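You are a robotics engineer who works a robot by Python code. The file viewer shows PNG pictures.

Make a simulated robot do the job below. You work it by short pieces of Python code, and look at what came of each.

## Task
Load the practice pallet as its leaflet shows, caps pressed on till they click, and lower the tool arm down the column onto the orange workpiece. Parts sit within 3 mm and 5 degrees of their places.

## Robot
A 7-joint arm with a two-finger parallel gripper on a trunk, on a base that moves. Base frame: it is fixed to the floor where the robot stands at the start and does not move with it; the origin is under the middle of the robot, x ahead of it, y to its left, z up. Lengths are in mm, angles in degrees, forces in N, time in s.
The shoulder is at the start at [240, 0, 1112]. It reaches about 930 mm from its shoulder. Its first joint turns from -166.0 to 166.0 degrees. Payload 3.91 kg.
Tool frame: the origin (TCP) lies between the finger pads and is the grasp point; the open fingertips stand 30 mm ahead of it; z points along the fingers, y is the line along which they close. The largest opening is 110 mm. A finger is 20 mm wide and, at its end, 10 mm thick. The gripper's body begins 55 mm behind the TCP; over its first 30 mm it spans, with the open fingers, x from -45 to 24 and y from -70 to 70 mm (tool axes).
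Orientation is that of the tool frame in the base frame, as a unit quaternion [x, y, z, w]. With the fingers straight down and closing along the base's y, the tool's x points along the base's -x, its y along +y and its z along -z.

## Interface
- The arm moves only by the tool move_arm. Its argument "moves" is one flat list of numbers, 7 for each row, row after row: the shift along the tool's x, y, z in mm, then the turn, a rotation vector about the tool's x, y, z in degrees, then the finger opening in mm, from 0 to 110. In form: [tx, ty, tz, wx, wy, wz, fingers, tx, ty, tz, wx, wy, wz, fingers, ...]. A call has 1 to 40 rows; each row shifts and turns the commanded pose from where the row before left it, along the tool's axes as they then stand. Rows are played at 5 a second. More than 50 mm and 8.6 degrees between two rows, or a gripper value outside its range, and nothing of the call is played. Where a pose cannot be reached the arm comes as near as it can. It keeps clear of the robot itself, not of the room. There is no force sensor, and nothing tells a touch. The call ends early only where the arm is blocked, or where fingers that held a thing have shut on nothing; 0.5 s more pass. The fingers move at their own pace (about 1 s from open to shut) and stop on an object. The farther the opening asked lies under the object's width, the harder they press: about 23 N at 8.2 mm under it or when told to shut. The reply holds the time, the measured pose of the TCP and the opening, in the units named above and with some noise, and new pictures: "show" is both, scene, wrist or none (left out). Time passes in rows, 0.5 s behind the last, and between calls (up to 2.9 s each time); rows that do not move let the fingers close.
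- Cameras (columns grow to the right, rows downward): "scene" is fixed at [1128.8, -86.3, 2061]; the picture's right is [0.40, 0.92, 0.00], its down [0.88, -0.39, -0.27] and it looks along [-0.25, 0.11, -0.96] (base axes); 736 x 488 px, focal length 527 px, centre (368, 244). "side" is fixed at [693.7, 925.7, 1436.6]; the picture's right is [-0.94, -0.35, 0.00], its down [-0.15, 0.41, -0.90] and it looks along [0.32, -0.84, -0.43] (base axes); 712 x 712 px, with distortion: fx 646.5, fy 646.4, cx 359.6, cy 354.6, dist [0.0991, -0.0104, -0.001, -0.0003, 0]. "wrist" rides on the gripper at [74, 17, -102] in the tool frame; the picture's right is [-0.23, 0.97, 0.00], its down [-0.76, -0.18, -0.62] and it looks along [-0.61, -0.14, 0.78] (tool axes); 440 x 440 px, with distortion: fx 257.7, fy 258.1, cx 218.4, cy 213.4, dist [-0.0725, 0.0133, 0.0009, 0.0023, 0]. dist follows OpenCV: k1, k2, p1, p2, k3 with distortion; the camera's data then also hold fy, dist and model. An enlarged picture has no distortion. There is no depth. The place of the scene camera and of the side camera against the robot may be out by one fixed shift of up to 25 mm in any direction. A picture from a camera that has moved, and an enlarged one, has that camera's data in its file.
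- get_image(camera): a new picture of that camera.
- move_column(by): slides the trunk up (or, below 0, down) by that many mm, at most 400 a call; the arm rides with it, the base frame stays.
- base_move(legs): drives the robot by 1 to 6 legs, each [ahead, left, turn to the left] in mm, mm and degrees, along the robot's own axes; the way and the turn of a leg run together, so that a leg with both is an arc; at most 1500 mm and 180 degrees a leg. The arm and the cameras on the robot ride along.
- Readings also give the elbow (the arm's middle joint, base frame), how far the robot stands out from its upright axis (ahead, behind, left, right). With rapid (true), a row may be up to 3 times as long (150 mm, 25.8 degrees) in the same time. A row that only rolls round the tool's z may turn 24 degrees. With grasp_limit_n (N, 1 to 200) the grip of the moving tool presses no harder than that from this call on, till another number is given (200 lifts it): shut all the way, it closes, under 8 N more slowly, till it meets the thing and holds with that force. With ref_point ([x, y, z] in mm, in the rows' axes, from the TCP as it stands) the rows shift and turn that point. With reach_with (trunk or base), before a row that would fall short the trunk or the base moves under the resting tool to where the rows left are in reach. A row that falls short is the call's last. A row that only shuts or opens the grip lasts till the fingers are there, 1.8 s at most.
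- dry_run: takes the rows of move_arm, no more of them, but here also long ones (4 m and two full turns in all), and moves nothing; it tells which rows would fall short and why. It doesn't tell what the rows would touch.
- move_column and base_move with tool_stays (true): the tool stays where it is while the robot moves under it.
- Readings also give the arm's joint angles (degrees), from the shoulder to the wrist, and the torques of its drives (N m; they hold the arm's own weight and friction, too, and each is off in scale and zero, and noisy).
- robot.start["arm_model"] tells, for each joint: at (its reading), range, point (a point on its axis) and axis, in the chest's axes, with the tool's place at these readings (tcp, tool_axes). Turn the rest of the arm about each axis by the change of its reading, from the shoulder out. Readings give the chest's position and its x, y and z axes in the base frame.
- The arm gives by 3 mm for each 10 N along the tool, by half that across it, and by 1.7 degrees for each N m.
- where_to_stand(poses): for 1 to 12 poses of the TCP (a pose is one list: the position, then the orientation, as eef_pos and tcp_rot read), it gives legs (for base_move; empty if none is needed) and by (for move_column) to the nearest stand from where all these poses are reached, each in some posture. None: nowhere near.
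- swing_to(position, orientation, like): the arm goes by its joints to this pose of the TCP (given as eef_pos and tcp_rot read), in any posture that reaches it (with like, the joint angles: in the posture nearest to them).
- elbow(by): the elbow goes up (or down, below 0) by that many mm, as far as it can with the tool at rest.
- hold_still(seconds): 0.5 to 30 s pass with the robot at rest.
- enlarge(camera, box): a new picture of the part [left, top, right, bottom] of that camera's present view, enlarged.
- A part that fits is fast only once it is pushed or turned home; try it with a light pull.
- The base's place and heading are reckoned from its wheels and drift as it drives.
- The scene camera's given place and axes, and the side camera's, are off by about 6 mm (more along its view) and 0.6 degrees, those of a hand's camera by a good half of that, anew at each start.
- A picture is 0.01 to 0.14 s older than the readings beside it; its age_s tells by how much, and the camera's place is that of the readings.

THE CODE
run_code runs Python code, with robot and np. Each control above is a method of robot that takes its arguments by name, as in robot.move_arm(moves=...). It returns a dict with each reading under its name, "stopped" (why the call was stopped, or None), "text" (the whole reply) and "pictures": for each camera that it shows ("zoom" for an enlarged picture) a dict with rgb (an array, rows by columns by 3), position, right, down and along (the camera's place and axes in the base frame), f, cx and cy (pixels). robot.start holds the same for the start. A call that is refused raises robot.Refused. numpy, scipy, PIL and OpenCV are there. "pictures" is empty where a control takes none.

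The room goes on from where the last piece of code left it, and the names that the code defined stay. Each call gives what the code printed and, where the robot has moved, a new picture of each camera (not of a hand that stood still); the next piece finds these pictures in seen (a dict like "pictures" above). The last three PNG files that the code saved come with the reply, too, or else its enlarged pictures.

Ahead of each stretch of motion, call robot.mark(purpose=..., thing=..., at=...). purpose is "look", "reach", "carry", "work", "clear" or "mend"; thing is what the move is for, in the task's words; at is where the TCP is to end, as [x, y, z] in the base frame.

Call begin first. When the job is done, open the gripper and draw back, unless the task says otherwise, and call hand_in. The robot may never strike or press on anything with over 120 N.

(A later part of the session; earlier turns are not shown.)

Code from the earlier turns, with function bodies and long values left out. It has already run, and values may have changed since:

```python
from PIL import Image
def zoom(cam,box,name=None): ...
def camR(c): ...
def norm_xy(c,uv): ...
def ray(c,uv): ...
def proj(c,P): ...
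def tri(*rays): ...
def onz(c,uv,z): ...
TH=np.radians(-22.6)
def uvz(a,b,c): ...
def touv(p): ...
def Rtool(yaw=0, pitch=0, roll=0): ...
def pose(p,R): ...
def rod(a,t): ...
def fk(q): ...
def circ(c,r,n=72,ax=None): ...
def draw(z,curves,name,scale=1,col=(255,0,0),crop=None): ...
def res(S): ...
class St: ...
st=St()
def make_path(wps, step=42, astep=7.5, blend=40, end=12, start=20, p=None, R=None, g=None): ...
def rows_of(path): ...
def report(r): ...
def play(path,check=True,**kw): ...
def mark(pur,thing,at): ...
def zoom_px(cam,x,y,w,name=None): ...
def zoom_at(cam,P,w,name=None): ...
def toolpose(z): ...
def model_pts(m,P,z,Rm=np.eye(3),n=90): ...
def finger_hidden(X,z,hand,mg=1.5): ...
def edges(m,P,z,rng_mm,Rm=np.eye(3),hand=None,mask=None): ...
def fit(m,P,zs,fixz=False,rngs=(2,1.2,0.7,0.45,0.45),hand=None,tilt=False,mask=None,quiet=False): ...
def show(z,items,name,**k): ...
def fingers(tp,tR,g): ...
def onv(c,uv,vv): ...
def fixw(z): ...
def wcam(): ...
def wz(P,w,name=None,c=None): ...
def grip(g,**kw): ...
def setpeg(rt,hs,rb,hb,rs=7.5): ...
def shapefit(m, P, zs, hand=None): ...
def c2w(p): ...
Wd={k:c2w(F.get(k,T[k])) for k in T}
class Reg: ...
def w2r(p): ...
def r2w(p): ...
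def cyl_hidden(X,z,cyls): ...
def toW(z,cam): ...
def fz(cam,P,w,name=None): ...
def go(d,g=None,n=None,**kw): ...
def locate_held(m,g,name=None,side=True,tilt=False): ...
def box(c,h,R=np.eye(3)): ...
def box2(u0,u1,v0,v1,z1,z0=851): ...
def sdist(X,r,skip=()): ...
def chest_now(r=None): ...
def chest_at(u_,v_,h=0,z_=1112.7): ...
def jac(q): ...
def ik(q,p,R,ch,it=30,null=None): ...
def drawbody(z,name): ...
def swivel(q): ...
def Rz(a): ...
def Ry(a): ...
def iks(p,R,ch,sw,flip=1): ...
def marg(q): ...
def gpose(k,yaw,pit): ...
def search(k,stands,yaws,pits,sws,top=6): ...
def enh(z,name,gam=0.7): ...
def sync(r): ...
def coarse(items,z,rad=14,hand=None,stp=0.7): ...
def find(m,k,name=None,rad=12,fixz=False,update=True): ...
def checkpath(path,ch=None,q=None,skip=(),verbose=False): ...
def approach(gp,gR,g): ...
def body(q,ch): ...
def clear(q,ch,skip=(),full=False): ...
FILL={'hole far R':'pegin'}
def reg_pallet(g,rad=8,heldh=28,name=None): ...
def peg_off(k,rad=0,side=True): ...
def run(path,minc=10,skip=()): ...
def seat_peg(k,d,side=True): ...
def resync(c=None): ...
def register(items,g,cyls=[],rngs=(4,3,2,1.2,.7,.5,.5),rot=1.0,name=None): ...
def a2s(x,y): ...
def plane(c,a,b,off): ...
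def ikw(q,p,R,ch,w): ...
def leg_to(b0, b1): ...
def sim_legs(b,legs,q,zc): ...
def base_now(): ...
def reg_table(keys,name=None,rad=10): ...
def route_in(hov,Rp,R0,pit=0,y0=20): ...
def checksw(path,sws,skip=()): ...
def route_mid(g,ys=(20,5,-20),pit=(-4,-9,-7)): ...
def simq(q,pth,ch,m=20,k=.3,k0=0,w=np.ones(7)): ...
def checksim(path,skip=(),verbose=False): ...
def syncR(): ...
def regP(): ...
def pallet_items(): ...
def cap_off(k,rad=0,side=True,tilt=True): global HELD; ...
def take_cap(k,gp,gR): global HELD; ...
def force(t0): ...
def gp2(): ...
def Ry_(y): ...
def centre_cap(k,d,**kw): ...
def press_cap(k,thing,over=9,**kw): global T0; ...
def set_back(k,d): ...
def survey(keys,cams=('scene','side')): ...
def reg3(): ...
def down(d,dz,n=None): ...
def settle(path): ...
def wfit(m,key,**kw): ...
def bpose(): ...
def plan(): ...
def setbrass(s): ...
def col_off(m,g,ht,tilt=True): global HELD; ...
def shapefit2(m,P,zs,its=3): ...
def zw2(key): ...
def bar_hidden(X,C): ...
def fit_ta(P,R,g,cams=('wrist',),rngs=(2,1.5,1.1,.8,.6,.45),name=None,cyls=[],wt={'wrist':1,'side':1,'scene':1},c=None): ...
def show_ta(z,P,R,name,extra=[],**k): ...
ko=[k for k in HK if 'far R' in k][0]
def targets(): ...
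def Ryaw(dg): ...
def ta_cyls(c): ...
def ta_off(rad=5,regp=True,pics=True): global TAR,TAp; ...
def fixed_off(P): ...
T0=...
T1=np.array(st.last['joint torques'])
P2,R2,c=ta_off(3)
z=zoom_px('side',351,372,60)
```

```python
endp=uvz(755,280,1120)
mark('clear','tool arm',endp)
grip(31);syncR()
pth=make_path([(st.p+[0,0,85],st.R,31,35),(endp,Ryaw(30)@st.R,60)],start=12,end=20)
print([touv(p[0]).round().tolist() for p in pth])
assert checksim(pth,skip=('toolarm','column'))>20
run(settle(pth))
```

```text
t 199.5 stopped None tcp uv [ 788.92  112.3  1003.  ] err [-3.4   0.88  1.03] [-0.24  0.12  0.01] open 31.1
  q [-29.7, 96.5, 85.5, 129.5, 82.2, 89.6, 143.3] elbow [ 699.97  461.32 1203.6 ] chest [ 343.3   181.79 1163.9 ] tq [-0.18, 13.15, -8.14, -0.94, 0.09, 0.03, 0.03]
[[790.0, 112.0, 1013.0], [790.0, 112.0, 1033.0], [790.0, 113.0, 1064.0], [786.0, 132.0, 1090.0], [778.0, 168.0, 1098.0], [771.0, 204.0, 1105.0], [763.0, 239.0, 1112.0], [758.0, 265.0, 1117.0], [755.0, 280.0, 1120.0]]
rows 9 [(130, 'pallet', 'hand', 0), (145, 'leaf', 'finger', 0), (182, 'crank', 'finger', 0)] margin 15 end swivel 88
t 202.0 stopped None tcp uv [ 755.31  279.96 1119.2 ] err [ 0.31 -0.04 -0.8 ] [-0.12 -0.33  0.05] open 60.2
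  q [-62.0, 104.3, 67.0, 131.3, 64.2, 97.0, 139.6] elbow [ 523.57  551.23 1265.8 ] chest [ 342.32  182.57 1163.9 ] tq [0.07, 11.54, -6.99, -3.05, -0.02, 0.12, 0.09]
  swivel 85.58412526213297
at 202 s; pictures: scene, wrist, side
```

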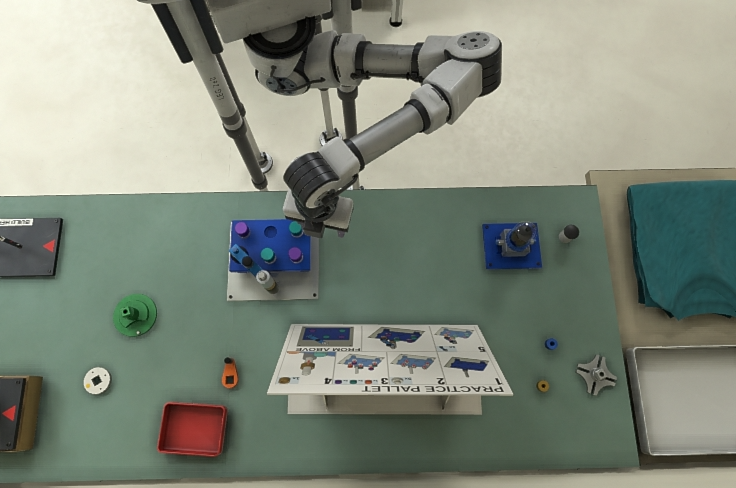

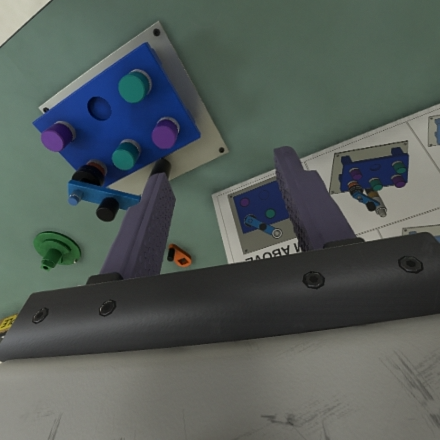

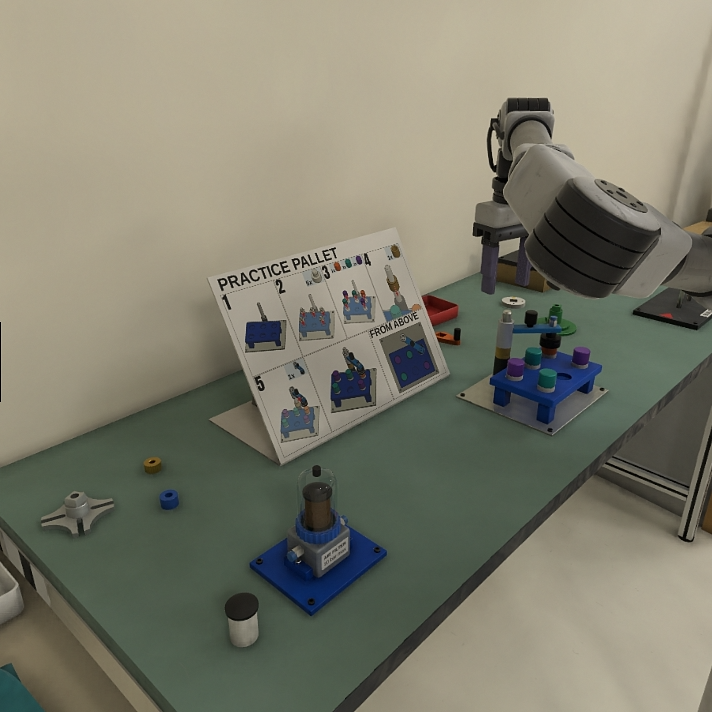

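```python
survey([k for k in FILL if k!=ko])
P3,R3,c=fit_ta(P2,R2,60,cams=('side','scene'));H,O,an=targets()
print('col top - sleeve bottom',touv(H-(P3+R3@[0,0,-49.8])),'cap top - head bottom',touv(O-(P3+R3@[84.95,0,-49.8])),'pocket - head',touv(w2r(Wd[ko])-(P3+R3@[84.95,0,-49.8])),'want dir',np.degrees(an-TH))
fixed_off(P3)
M_=w2r(Wd['hole far M'])
z=fz('side',M_+[0,0,15],190);enh(z,'a.png',0.8)
z=fz('scene',M_+[0,0,15],170);Image.fromarray(z['rgb'][::-1,::-1]).save('b.png')
z=zoom_px('side',330,340,260);enh(z,'c.png',0.8)
```

```text
hole far M cap [-0.2  -0.31 31.26]
hole far L cap [-0.43 -0.18 31.31]
hole near R cap [-0.66 -0.07 31.07]
hole near L cap [-0.15 -0.11 31.25]
 TA ('side', 'scene') sleeve top [821.09 145.15 977.74] dir -134.60 lean(u,v) [-0.48 -0.19] n [197, 245, 106, 136, 121, 86] med 0.05
    in tool [ -97.42 -115.86  141.59] x [28.79  0.17] z [0.43 0.06]
col top - sleeve bottom [-0.64  0.28 68.69] cap top - head bottom [-0.71  0.39  9.4 ] pocket - head [ -0.9    0.43 -21.6 ] want dir -134.68386141759163
fixed cams: col shift [ 0.05 -0.09  0.12] col top - sleeve bottom [-0.2   0.28 68.69]
at 202 s; pictures: a.png, b.png, c.png
```

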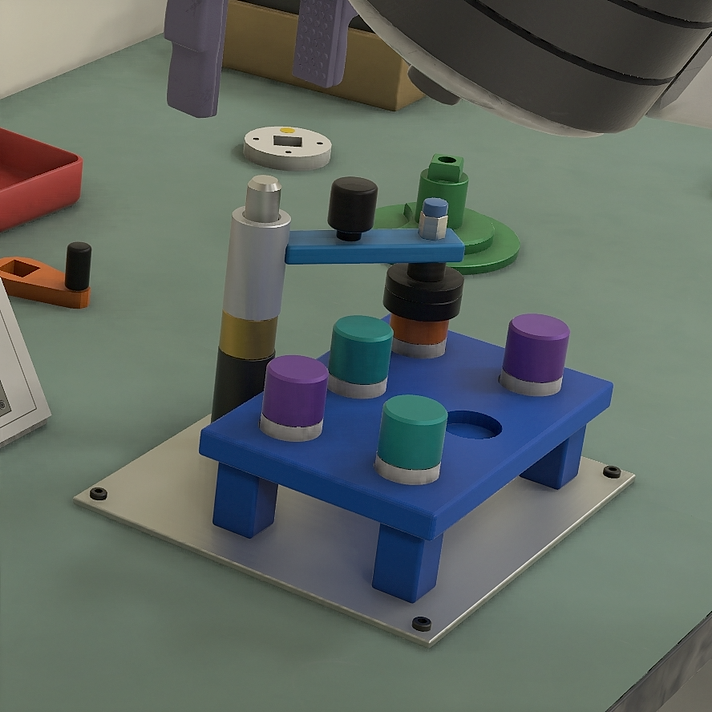

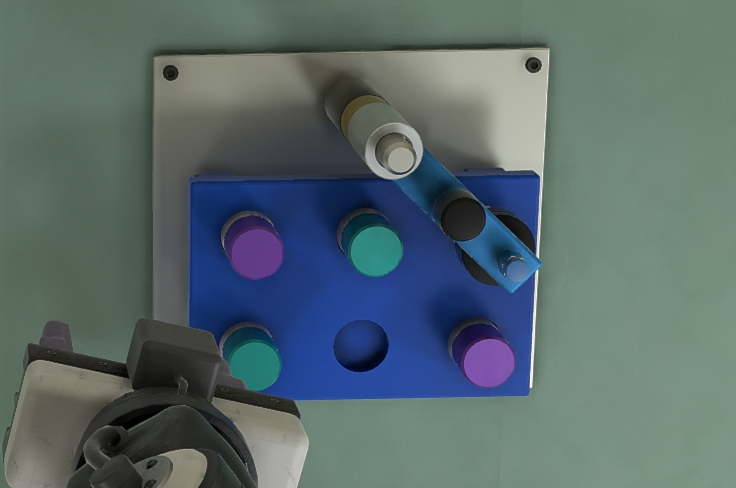

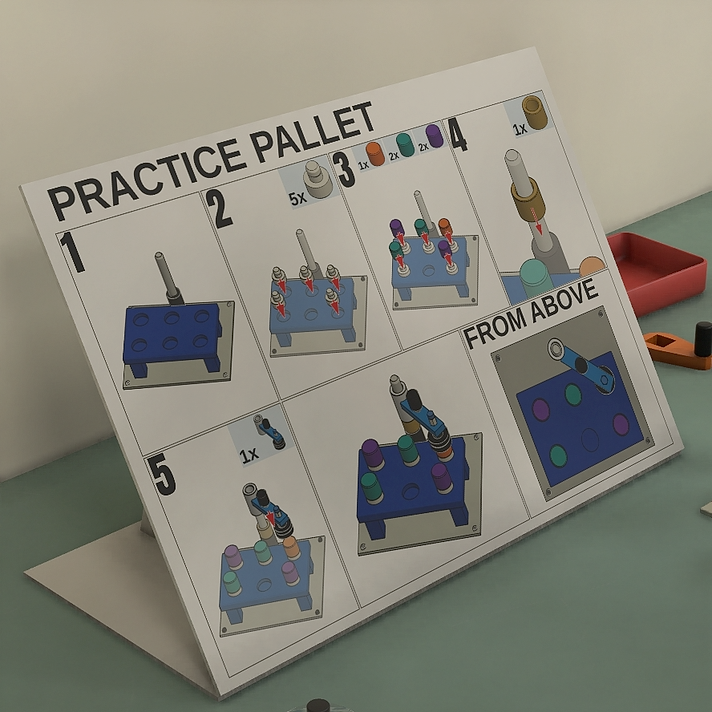

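Request:
hand_in()

```text
Handed in.
```

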